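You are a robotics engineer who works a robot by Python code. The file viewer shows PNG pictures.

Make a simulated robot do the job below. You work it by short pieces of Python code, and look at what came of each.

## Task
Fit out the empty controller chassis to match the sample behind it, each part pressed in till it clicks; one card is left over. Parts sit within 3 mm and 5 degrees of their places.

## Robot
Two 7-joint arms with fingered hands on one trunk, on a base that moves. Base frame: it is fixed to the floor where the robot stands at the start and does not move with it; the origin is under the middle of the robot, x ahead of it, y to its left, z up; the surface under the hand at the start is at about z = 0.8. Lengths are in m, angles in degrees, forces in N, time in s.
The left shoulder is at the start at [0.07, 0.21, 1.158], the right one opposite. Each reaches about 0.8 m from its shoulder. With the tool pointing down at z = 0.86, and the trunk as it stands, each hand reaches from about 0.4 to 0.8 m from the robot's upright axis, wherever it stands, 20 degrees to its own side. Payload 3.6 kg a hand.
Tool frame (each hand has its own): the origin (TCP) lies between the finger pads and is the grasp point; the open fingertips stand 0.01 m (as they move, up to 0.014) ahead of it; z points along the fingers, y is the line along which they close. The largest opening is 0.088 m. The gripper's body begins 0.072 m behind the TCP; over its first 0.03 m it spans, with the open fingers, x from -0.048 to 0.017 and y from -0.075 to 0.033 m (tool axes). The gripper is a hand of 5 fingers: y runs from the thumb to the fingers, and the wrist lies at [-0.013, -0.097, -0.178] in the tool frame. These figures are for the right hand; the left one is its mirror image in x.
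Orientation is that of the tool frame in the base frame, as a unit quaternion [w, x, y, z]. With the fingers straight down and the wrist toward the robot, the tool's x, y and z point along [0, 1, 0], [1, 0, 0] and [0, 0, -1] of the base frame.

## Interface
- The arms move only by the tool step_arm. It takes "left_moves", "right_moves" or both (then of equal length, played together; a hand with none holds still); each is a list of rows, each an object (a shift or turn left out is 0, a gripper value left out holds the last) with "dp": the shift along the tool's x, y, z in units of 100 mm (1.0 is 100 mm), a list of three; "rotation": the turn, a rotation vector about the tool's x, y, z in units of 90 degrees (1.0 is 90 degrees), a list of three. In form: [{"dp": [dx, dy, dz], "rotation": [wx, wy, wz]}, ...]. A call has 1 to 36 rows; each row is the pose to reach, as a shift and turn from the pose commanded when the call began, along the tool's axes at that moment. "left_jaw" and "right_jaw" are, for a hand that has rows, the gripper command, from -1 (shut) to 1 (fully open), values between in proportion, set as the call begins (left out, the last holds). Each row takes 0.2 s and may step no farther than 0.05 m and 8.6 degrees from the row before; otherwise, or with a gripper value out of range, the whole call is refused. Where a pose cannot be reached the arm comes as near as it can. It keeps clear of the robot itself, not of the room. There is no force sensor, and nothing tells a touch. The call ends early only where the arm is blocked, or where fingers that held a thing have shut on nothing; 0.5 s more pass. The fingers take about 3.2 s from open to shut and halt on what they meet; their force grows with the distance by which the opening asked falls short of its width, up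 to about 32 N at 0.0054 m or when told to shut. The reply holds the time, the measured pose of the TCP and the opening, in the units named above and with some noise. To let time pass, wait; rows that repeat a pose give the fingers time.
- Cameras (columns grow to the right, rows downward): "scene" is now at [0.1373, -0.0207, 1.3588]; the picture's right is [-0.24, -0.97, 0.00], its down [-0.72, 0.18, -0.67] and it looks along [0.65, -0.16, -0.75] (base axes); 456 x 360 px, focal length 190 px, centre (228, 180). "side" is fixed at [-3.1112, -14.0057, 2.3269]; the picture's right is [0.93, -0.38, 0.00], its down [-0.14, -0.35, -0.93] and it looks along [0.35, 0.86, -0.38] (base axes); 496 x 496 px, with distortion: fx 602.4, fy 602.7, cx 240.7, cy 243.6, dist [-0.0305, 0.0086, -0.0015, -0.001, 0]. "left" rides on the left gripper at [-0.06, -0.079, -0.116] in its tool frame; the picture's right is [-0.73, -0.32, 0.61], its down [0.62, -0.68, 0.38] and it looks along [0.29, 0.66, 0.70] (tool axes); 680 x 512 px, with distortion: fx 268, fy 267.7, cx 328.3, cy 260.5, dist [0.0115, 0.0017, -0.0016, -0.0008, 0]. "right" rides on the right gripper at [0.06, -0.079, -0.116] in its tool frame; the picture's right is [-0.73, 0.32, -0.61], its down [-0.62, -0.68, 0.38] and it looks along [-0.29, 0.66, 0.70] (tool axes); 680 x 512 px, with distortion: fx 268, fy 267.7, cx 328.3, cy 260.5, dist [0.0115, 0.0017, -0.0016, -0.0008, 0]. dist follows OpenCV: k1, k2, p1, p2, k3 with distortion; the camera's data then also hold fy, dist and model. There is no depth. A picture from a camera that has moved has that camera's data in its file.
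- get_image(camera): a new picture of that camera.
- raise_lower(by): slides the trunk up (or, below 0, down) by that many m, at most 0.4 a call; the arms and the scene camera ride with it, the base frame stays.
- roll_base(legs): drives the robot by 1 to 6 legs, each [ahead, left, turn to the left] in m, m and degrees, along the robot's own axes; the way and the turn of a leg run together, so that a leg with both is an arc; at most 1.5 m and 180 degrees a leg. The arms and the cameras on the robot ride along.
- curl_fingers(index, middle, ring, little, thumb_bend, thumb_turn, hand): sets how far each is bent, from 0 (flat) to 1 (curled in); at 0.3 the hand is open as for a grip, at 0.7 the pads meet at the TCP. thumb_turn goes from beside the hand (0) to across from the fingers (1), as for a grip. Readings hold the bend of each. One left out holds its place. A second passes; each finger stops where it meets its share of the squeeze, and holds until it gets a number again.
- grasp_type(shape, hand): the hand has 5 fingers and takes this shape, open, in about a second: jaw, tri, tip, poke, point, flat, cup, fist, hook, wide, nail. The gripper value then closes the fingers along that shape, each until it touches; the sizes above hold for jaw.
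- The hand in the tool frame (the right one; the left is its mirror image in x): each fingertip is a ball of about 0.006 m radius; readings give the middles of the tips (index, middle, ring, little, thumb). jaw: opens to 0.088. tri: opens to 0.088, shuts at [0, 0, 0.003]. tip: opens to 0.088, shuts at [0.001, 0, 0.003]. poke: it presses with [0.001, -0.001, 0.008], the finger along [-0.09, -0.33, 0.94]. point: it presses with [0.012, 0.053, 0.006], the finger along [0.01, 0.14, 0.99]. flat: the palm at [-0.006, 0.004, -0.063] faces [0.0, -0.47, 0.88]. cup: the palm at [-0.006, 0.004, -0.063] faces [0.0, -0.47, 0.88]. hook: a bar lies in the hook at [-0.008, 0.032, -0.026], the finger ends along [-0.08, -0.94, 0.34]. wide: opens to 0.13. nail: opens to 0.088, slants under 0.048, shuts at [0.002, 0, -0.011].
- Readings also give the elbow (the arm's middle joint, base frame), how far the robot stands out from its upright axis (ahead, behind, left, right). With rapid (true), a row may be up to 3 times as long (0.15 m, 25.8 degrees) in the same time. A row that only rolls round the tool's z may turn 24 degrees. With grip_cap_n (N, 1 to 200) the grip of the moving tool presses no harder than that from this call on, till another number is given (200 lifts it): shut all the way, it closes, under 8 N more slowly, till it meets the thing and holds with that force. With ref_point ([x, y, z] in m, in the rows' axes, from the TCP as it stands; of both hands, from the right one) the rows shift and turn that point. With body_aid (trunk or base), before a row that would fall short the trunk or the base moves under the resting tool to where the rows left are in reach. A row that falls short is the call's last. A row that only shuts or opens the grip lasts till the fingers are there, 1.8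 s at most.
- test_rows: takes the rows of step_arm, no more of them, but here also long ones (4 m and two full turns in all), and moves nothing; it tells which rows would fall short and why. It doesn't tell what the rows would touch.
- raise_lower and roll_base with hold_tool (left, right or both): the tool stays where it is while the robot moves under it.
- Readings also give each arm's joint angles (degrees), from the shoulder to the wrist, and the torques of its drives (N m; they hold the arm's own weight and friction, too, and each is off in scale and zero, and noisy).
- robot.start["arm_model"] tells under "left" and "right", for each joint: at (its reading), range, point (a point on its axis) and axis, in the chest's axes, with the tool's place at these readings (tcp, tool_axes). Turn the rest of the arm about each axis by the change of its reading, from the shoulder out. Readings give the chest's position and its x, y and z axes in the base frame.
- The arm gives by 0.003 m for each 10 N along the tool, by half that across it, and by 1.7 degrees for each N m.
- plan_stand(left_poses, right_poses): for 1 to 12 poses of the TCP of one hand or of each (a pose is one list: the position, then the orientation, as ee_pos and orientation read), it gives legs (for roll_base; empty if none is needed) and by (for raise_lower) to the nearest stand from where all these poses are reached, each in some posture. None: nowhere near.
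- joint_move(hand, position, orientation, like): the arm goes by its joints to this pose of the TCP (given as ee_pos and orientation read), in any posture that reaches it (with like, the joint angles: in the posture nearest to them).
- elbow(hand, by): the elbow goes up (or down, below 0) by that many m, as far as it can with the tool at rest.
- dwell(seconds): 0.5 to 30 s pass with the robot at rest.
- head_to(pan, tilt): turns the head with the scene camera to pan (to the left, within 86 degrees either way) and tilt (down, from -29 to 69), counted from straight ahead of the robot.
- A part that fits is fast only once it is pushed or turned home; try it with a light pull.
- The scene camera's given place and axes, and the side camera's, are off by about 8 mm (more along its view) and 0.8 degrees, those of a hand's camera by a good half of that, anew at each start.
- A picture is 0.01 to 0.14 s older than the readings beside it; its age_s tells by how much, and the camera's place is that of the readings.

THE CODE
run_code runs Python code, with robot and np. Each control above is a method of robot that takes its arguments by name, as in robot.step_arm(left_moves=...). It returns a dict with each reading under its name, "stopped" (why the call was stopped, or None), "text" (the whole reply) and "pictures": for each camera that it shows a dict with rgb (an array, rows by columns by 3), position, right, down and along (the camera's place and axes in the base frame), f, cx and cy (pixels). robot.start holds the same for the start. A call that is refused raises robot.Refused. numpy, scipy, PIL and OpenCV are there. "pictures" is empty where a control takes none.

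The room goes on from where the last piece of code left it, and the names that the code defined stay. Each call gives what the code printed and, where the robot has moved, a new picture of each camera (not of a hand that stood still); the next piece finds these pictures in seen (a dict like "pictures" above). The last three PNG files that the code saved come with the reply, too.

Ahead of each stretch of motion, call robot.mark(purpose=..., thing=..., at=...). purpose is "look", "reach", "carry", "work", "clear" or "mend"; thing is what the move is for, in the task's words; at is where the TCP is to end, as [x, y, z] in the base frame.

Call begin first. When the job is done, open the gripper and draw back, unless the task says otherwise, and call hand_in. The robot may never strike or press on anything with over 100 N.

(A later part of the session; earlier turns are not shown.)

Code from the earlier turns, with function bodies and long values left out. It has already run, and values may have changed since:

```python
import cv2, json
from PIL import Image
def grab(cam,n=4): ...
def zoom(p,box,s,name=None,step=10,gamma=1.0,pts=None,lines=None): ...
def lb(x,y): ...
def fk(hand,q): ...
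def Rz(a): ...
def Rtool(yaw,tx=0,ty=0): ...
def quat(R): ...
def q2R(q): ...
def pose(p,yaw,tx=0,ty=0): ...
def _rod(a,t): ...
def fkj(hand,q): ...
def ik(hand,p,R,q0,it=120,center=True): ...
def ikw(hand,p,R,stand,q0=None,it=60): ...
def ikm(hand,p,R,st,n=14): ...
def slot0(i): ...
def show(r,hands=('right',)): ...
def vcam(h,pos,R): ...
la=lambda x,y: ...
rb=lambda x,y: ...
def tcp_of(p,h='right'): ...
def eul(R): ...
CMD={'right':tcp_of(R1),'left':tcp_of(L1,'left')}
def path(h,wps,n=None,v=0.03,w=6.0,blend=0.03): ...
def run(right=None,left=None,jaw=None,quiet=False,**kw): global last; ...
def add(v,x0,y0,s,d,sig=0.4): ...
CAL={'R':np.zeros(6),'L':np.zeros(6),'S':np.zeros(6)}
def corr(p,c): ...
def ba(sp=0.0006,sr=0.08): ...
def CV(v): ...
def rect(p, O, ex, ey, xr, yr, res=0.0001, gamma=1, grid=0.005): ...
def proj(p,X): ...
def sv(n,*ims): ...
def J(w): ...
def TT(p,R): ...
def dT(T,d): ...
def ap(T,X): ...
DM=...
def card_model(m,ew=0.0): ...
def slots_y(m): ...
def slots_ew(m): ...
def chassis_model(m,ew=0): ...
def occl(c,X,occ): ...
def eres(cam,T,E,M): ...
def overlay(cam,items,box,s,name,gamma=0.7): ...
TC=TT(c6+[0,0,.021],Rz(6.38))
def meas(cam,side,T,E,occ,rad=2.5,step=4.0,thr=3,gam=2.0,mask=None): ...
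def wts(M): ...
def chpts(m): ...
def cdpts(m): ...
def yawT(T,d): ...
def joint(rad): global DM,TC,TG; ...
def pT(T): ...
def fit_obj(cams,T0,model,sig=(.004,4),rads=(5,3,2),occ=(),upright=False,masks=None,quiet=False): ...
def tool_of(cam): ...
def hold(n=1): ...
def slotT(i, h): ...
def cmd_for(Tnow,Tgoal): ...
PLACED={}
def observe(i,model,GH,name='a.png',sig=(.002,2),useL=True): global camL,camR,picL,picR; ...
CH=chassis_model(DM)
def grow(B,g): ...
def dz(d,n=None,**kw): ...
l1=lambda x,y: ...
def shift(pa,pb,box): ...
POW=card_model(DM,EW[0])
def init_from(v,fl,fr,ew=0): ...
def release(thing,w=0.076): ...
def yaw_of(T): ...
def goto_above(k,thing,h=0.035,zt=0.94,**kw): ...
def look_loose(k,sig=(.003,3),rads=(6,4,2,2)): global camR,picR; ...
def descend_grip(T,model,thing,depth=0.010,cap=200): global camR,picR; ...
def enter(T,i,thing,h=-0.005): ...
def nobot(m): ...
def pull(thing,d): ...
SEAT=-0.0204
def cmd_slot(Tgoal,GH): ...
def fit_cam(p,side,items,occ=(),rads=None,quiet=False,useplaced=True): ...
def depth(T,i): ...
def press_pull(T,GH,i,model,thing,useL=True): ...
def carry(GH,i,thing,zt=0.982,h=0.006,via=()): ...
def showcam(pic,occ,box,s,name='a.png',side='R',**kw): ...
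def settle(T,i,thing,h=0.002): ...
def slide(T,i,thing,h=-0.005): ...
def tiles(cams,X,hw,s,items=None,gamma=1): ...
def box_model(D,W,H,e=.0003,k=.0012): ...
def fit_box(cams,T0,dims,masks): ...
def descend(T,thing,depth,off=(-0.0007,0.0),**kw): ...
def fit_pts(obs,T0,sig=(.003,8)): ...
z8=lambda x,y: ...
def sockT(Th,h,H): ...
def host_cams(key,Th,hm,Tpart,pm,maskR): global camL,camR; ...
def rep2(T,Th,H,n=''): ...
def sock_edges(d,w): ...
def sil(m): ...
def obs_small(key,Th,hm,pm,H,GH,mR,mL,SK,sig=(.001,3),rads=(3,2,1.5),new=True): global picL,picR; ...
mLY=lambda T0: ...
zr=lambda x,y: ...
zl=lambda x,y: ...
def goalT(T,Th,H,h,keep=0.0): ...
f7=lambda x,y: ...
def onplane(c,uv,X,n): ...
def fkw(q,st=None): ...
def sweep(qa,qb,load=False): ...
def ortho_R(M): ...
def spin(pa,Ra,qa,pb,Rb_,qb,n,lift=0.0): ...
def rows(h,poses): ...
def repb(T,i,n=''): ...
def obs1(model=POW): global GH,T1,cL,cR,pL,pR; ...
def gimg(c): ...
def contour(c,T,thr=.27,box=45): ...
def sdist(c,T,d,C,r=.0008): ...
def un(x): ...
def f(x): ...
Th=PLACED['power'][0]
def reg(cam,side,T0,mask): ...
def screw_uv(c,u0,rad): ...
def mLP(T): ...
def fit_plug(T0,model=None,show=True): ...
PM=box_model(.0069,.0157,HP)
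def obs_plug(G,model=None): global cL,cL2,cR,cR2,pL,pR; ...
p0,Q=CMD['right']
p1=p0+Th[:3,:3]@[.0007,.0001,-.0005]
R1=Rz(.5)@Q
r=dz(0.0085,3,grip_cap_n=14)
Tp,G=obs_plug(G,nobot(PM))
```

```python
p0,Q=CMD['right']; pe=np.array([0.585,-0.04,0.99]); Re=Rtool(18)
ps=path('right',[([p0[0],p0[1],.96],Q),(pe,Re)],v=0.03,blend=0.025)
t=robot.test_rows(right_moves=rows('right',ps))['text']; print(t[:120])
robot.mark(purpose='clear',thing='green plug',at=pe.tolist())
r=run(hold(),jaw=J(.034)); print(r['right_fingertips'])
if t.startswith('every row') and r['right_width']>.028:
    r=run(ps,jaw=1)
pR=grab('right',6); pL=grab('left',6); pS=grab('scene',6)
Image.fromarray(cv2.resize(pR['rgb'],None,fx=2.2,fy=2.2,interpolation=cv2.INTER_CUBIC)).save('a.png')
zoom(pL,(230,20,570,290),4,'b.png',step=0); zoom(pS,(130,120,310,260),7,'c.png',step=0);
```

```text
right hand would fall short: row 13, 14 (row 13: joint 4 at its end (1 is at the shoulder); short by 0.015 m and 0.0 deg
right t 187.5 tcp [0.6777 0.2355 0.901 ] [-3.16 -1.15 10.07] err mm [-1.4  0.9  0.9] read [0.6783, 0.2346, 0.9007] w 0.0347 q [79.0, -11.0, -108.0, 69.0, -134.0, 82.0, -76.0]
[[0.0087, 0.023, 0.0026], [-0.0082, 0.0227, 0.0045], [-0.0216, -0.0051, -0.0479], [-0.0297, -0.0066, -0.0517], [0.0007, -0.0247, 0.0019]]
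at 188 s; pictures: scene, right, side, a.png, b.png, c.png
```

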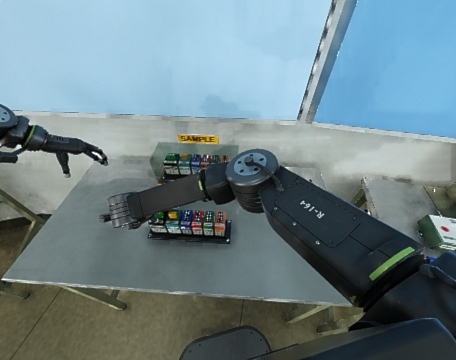

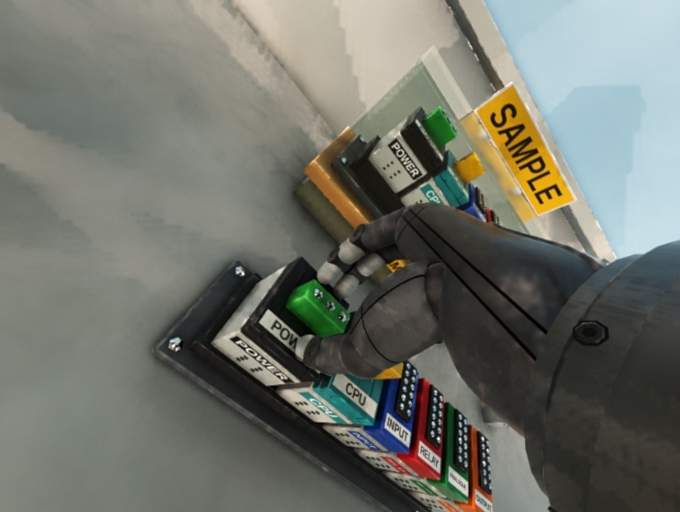

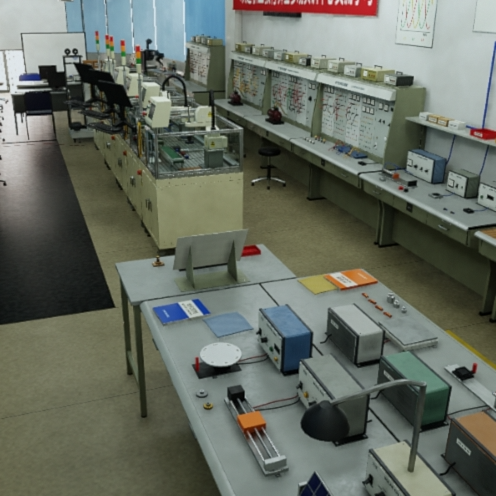

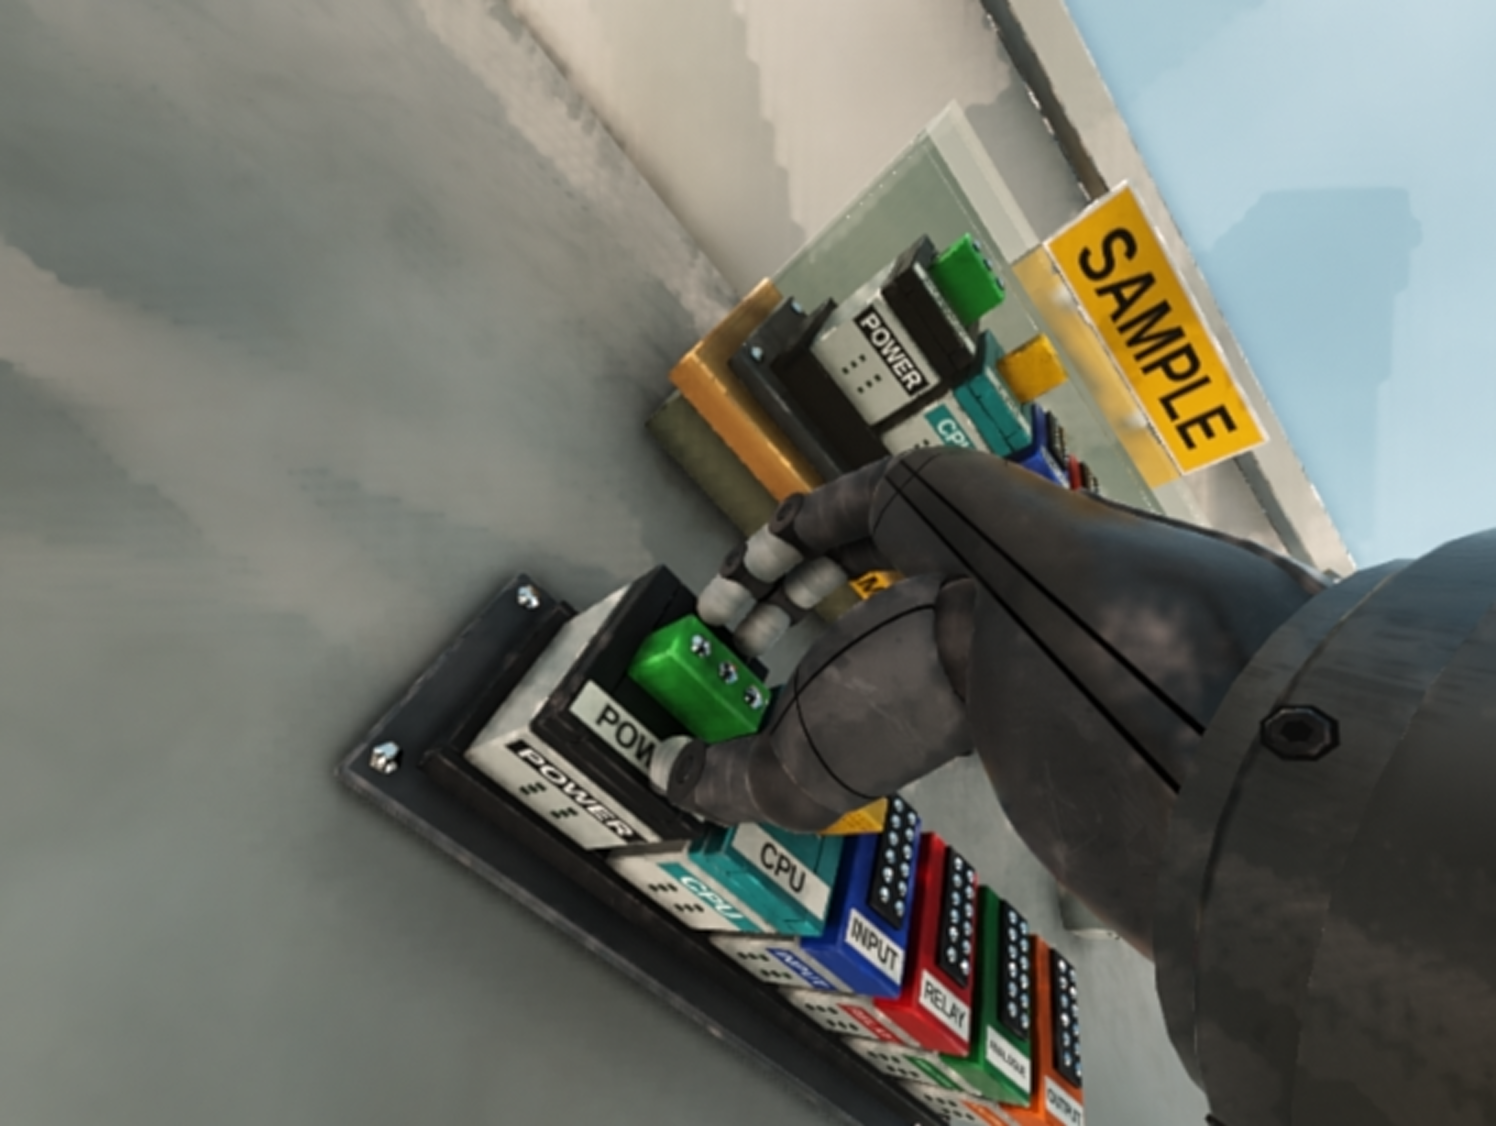

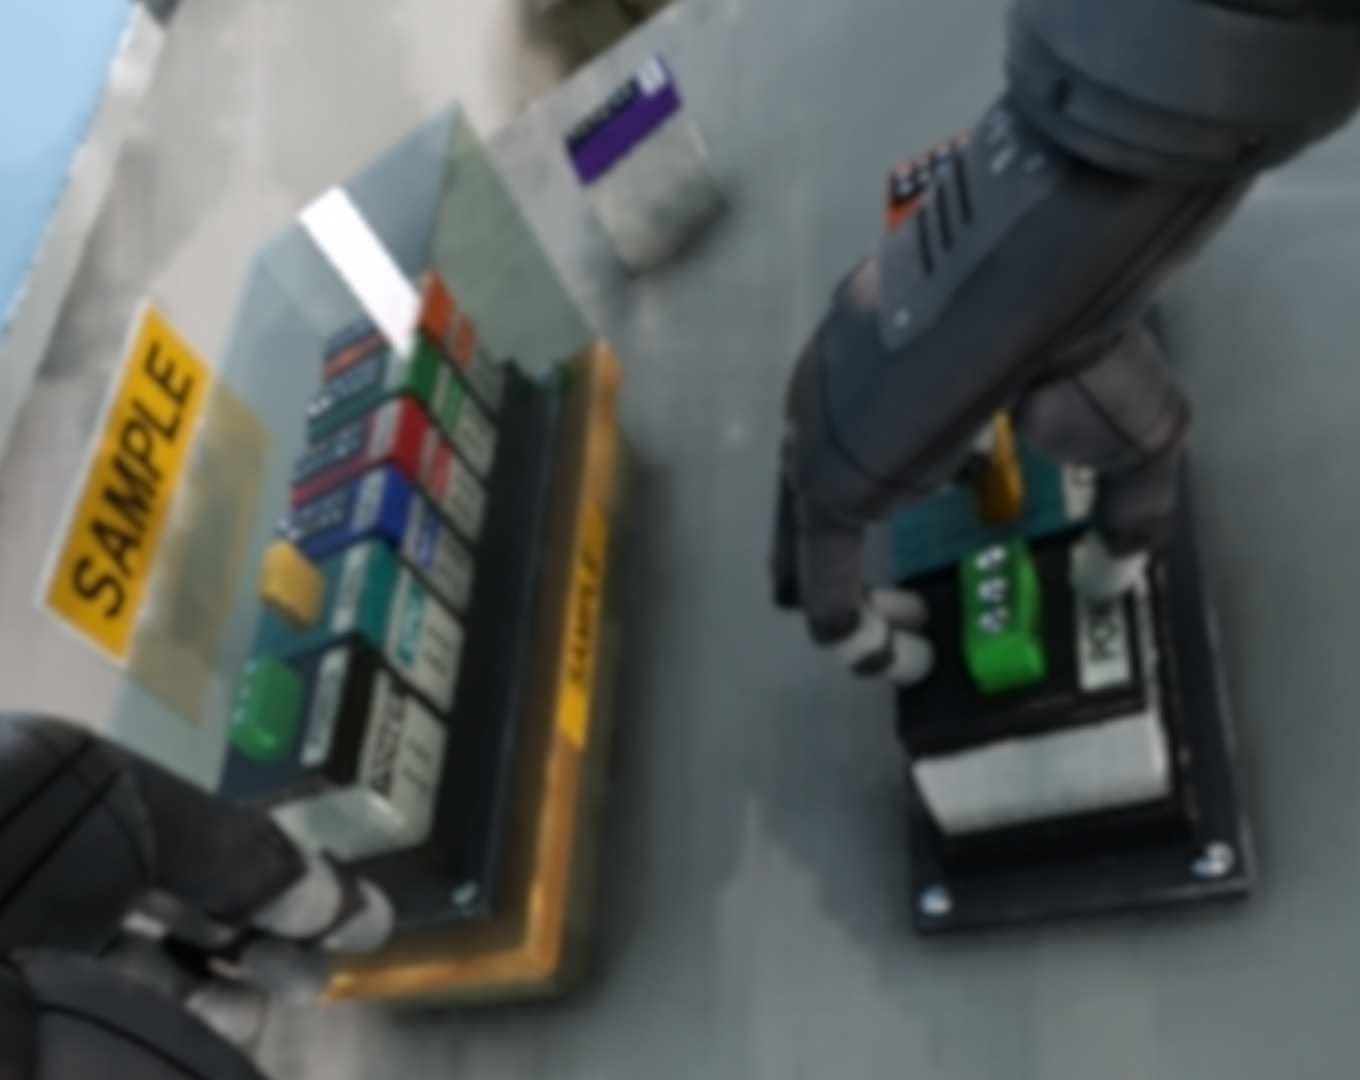

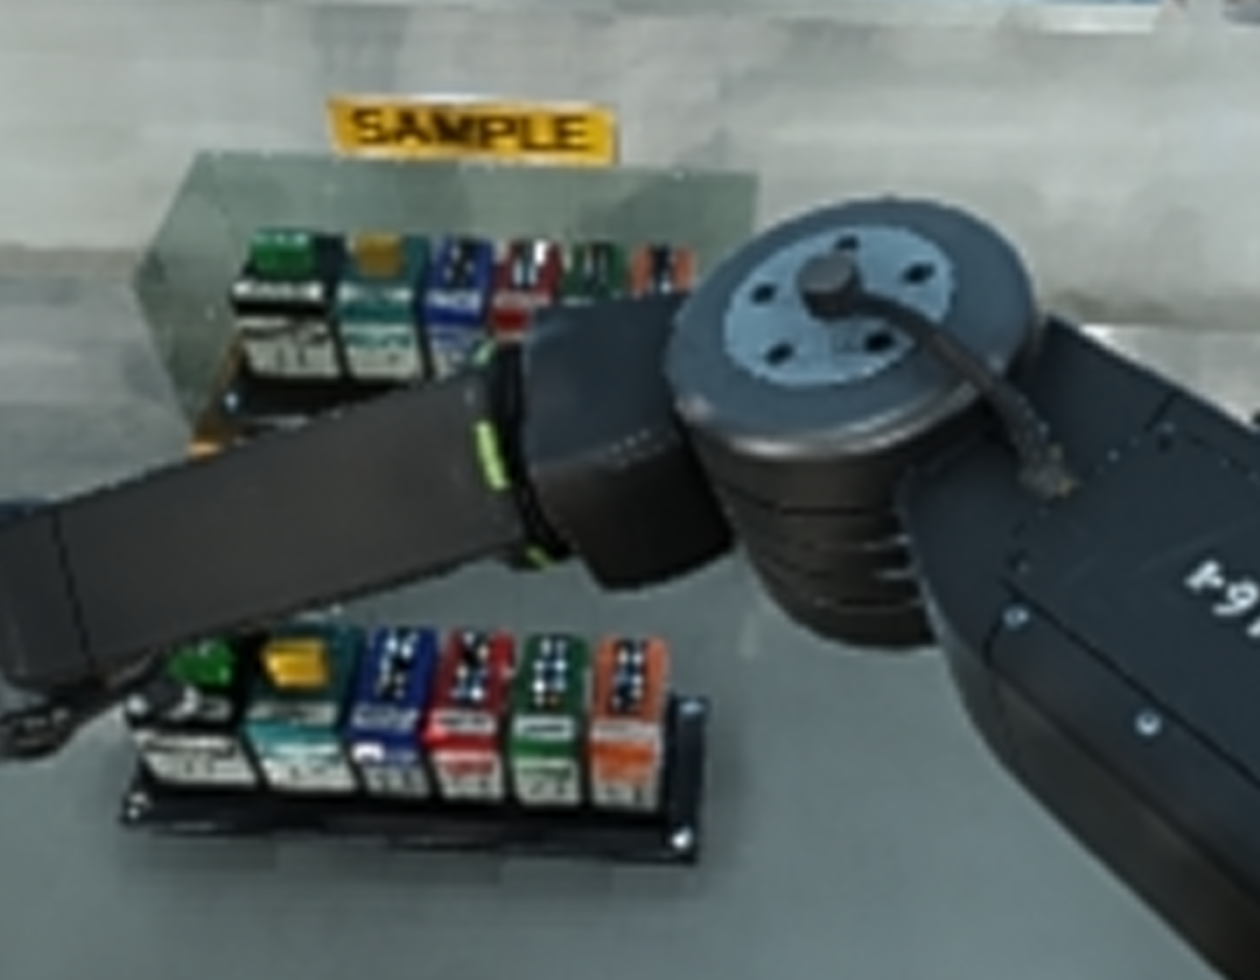

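```python
pRs=pR
p0,Q=CMD['right']
for pe,yw in (([0.64,-0.07,0.995],8),([0.66,-0.08,1.0],5),([0.68,-0.09,1.0],0),([0.69,-0.09,1.0],-10)):
    pe=np.array(pe); Re=Rtool(yw)
    ps=path('right',[([p0[0],p0[1],.96],Q),(pe,Re)],v=0.03,blend=0.025)
    t=robot.test_rows(right_moves=rows('right',ps))['text']; print(pe,t[:120])
    if t.startswith('every row'):
        robot.mark(purpose='clear',thing='green plug',at=pe.tolist())
        r=run(ps,jaw=1); break
pR=grab('right',6); pL=grab('left',6); pS=grab('scene',6)
Image.fromarray(cv2.resize(pR['rgb'],None,fx=2.2,fy=2.2,interpolation=cv2.INTER_CUBIC)).save('a.png')
zoom(pL,(230,20,570,290),4,'b.png',step=0); zoom(pS,(130,120,310,260),7,'c.png',step=0);
```

```text
[ 0.64  -0.07   0.995] right hand would fall short: row 15 (row 15: joint 4 at its end (1 is at the shoulder); short by 0.017 m and 0.0 degrees
[ 0.66 -0.08  1.  ] right hand would fall short: row 15 (row 15: joint 4 at its end (1 is at the shoulder); short by 0.008 m and 0.0 degrees
[ 0.68 -0.09  1.  ] every row is in reach
right fingertips at the last pose, as now bent (base frame): [[0.702, -0.081, 0.996], [0.702, -0.0
right t 191.4 tcp [ 0.679  -0.0908  1.    ] [ 0.01 -0.02 -0.02] err mm [-1.  -0.8  0. ] read [0.6802, -0.0912, 0.9987] w 0.0824 q [125.0, 33.0, -143.0, 143.0, -129.0, 73.0, -41.0]
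at 191 s; pictures: scene, right, side, a.png, b.png, c.png
```

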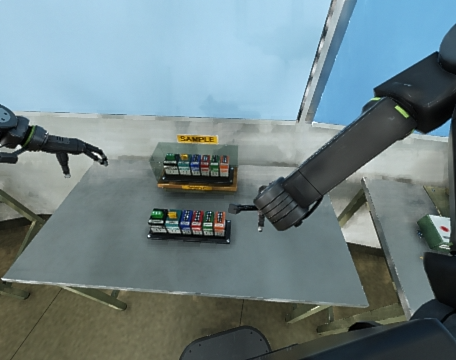

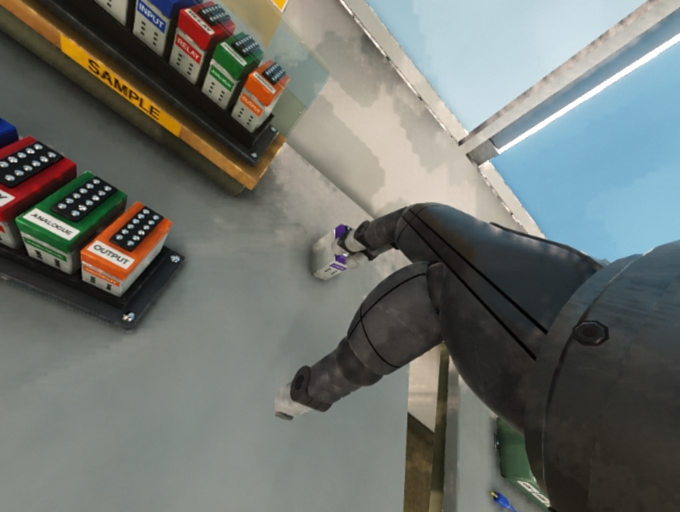

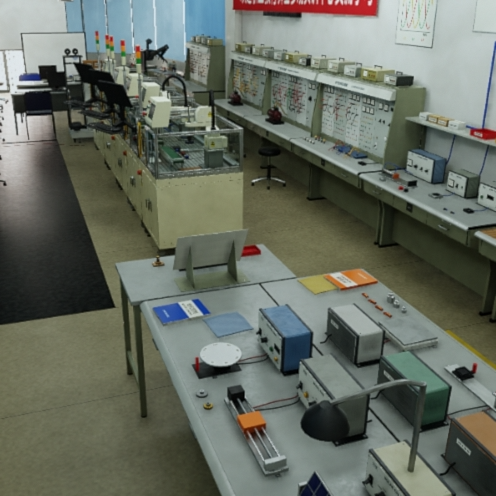

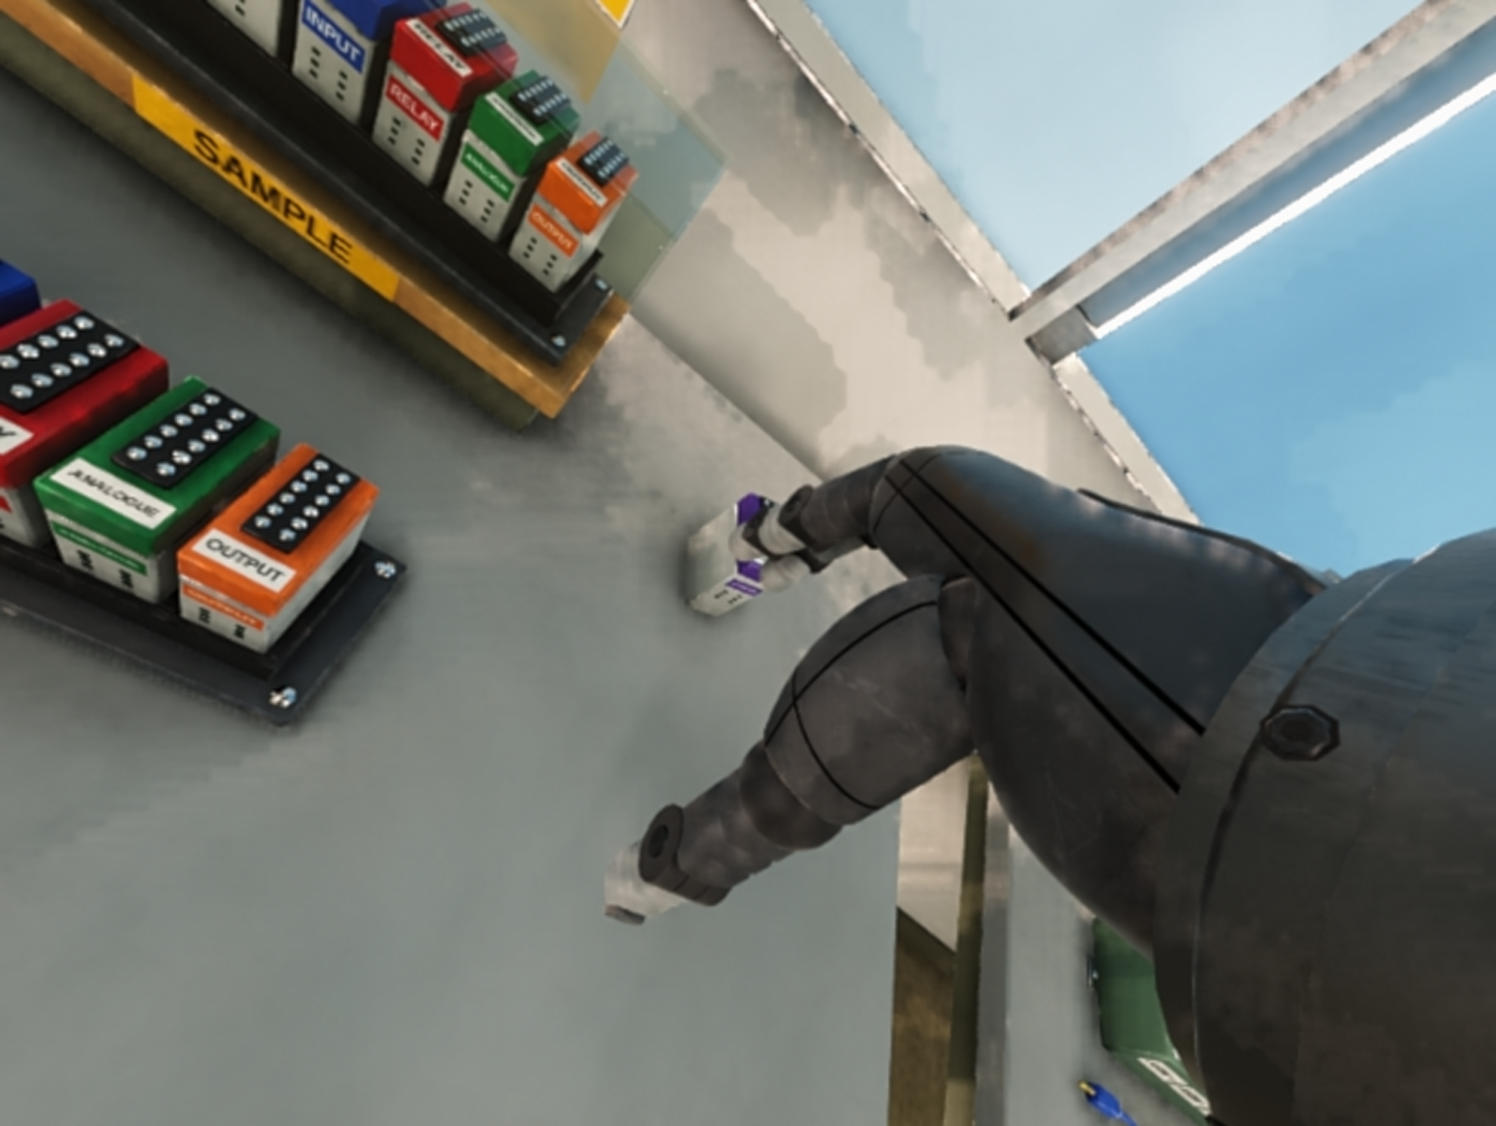

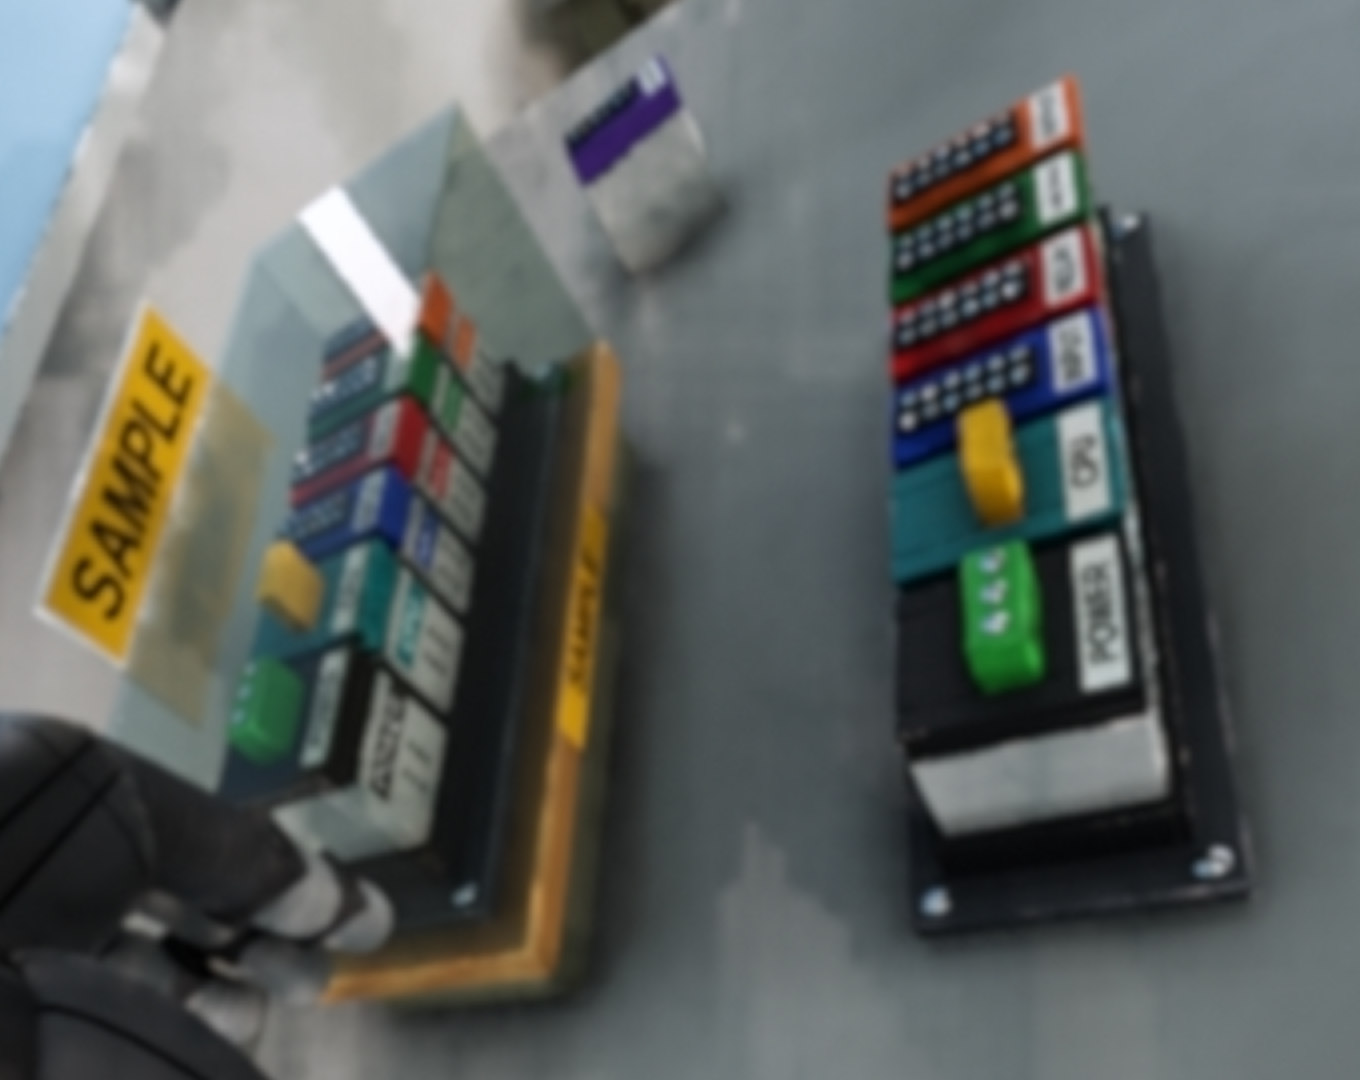

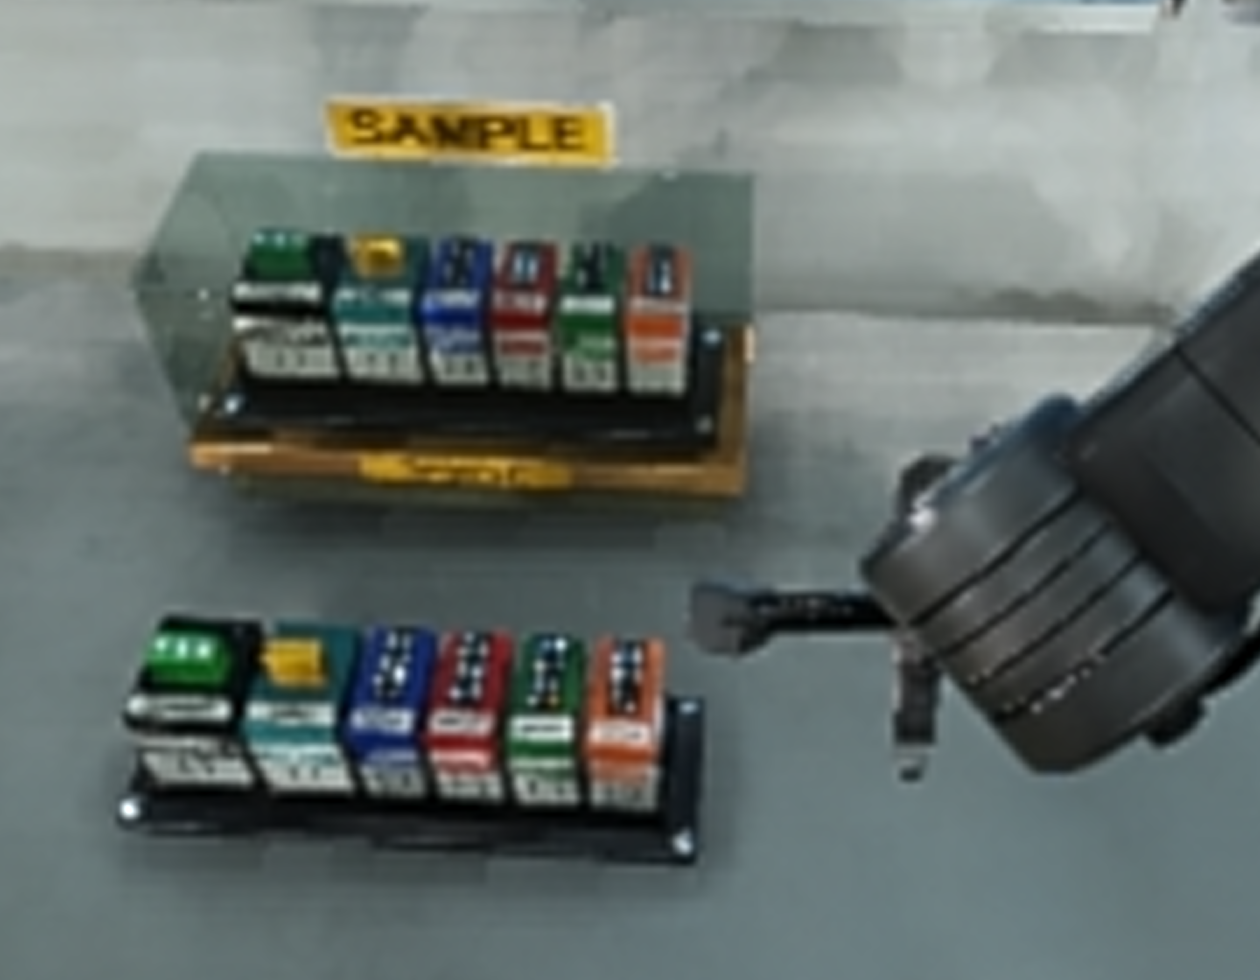

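```python
PLACED['plug']=(Th@TT([0,-.0003,.018],np.eye(3)),nobot(PM)); items=[(TC,CH)]+list(PLACED.values())
cL,Ml,x=fit_cam(pL,'L',items); cRf=corr(pR,CAL['R']); cRs=corr(pRs,CAL['R'])
for k,i in (('power',1),('cpu',2),('blue',3),('red',4),('green',5),('orange',6)):
    T0,m=PLACED[k]; oc=[(TC,CH[1])]+[(t,grow(mm[1],.002)) for kk,(t,mm) in PLACED.items() if kk!=k]
    Tf,Ms=fit_obj([(cRs,'R'),(cRf,'R'),(cL,'L')],T0,m,(.002,2),rads=(3,2),occ=oc,quiet=True); repb(Tf,i,k+str([len(M) for M in Ms]))
# sample: pose of its power module from hand-picked points, then rectify its front and plug planes
Ts0=TT([.885,.262,.915],TC[:3,:3]); D=DM['D']; Hh=DM['H']
obs=[(cRs,[-D,.0225,-DM['f0']],np.array([868,306])/2.2),(cRs,[-D,.0225,-DM['f1']],np.array([852,322])/2.2),(cRs,[-D,-.0225,-DM['f0']],np.array([930,381])/2.2),(cRs,[-D,-.0225,-DM['f1']],np.array([910,397])/2.2),(cRs,[0,0,.0193],np.array([988,263])/2.2),(cL,[0,0,.0193],np.array([230+247/4,20+694/4]))]
Ts=fit_pts(obs,Ts0,(.03,3)); Ts,Ms=fit_obj([(cRs,'R'),(cL,'L')],Ts,nobot(POW),(.003,2),rads=(3,2,1.5)); print(pT(Ts))
a=rect(cRs,ap(Ts,[-D,0,0]),-Ts[:3,1],Ts[:3,2],(-.035,.035),(-.065,.005),gamma=.7)
b=rect(cRs,ap(Ts,[-.007,0,0]),-Ts[:3,1],Ts[:3,2],(-.025,.075),(-.035,.035),gamma=.7)
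n=min(len(a),len(b)); sv('a.png',a[:n],b[:n]); print('built: rim is',(Hh+SEAT)*1000,'mm below top')
```

```text
cam L score 33 of 45 d [-0.51  0.53  0.24 -0.05 -0.05  0.  ]
power[152, 0, 60] bottom rel rim mm [  0.98  -0.34 -20.22] top [  1.35  -0.75 -20.23] rot [ 0.31  0.29 -0.65]
cpu[90, 0, 30] bottom rel rim mm [  1.12  -1.88 -20.81] top [  1.5   -2.02 -20.81] rot [ 0.1   0.29 -0.19]
blue[81, 2, 28] bottom rel rim mm [ -0.61   1.8  -20.56] top [  1.38  -0.3  -20.62] rot [1.66 1.47 1.96]
red[80, 21, 27] bottom rel rim mm [ -0.03   0.61 -20.01] top [  1.11  -0.56 -20.03] rot [0.91 0.87 0.19]
green[79, 122, 18] bottom rel rim mm [  0.27  -0.08 -19.57] top [  0.14  -0.69 -19.57] rot [ 0.47 -0.11  0.34]
orange[32, 117, 22] bottom rel rim mm [  0.47  -0.49 -20.63] top [  0.46  -0.41 -20.63] rot [-0.06 -0.01 -0.23]
pts res [ 0.7 -0.3 -0.9  0.2  0.1  0.7 -0.1 -0.1 -0.3 -0.4 -0.6 -0.5] [11.71 -2.85 30.16 -2.64 -0.99 -1.9 ]
fit n [101, 58] mad 0.36 d [-0.07  0.65  0.35  2.55  0.42  2.35] sd [0.37 0.17 0.16 0.21 0.25 0.27]
(array([0.8968, 0.2611, 0.9455]), array([-0.11, -0.55,  6.92]))
built: rim is 54.228698605830544 mm below top
at 191 s; pictures: a.png
```

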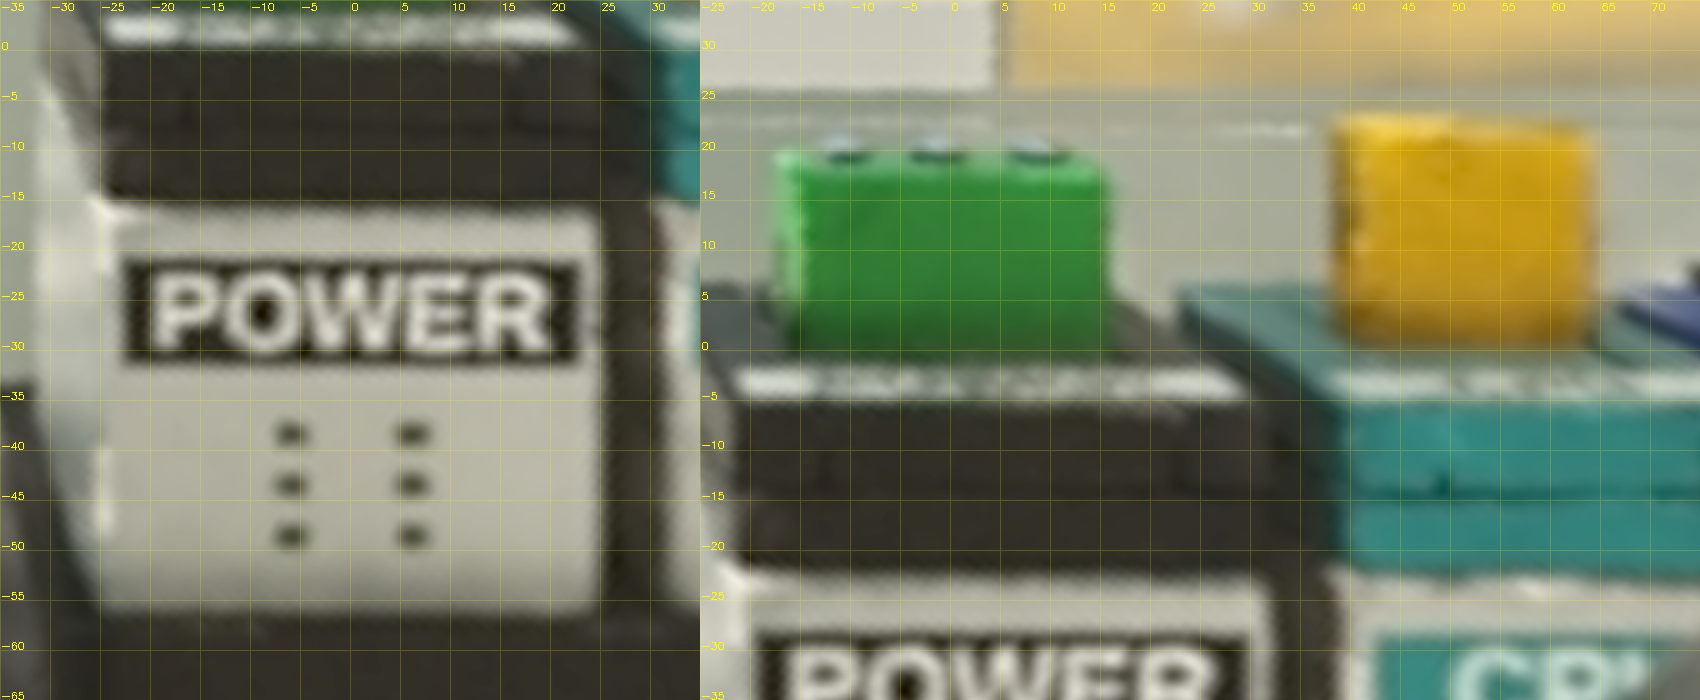

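Request:
hand_in()

```text
Handed in.
```

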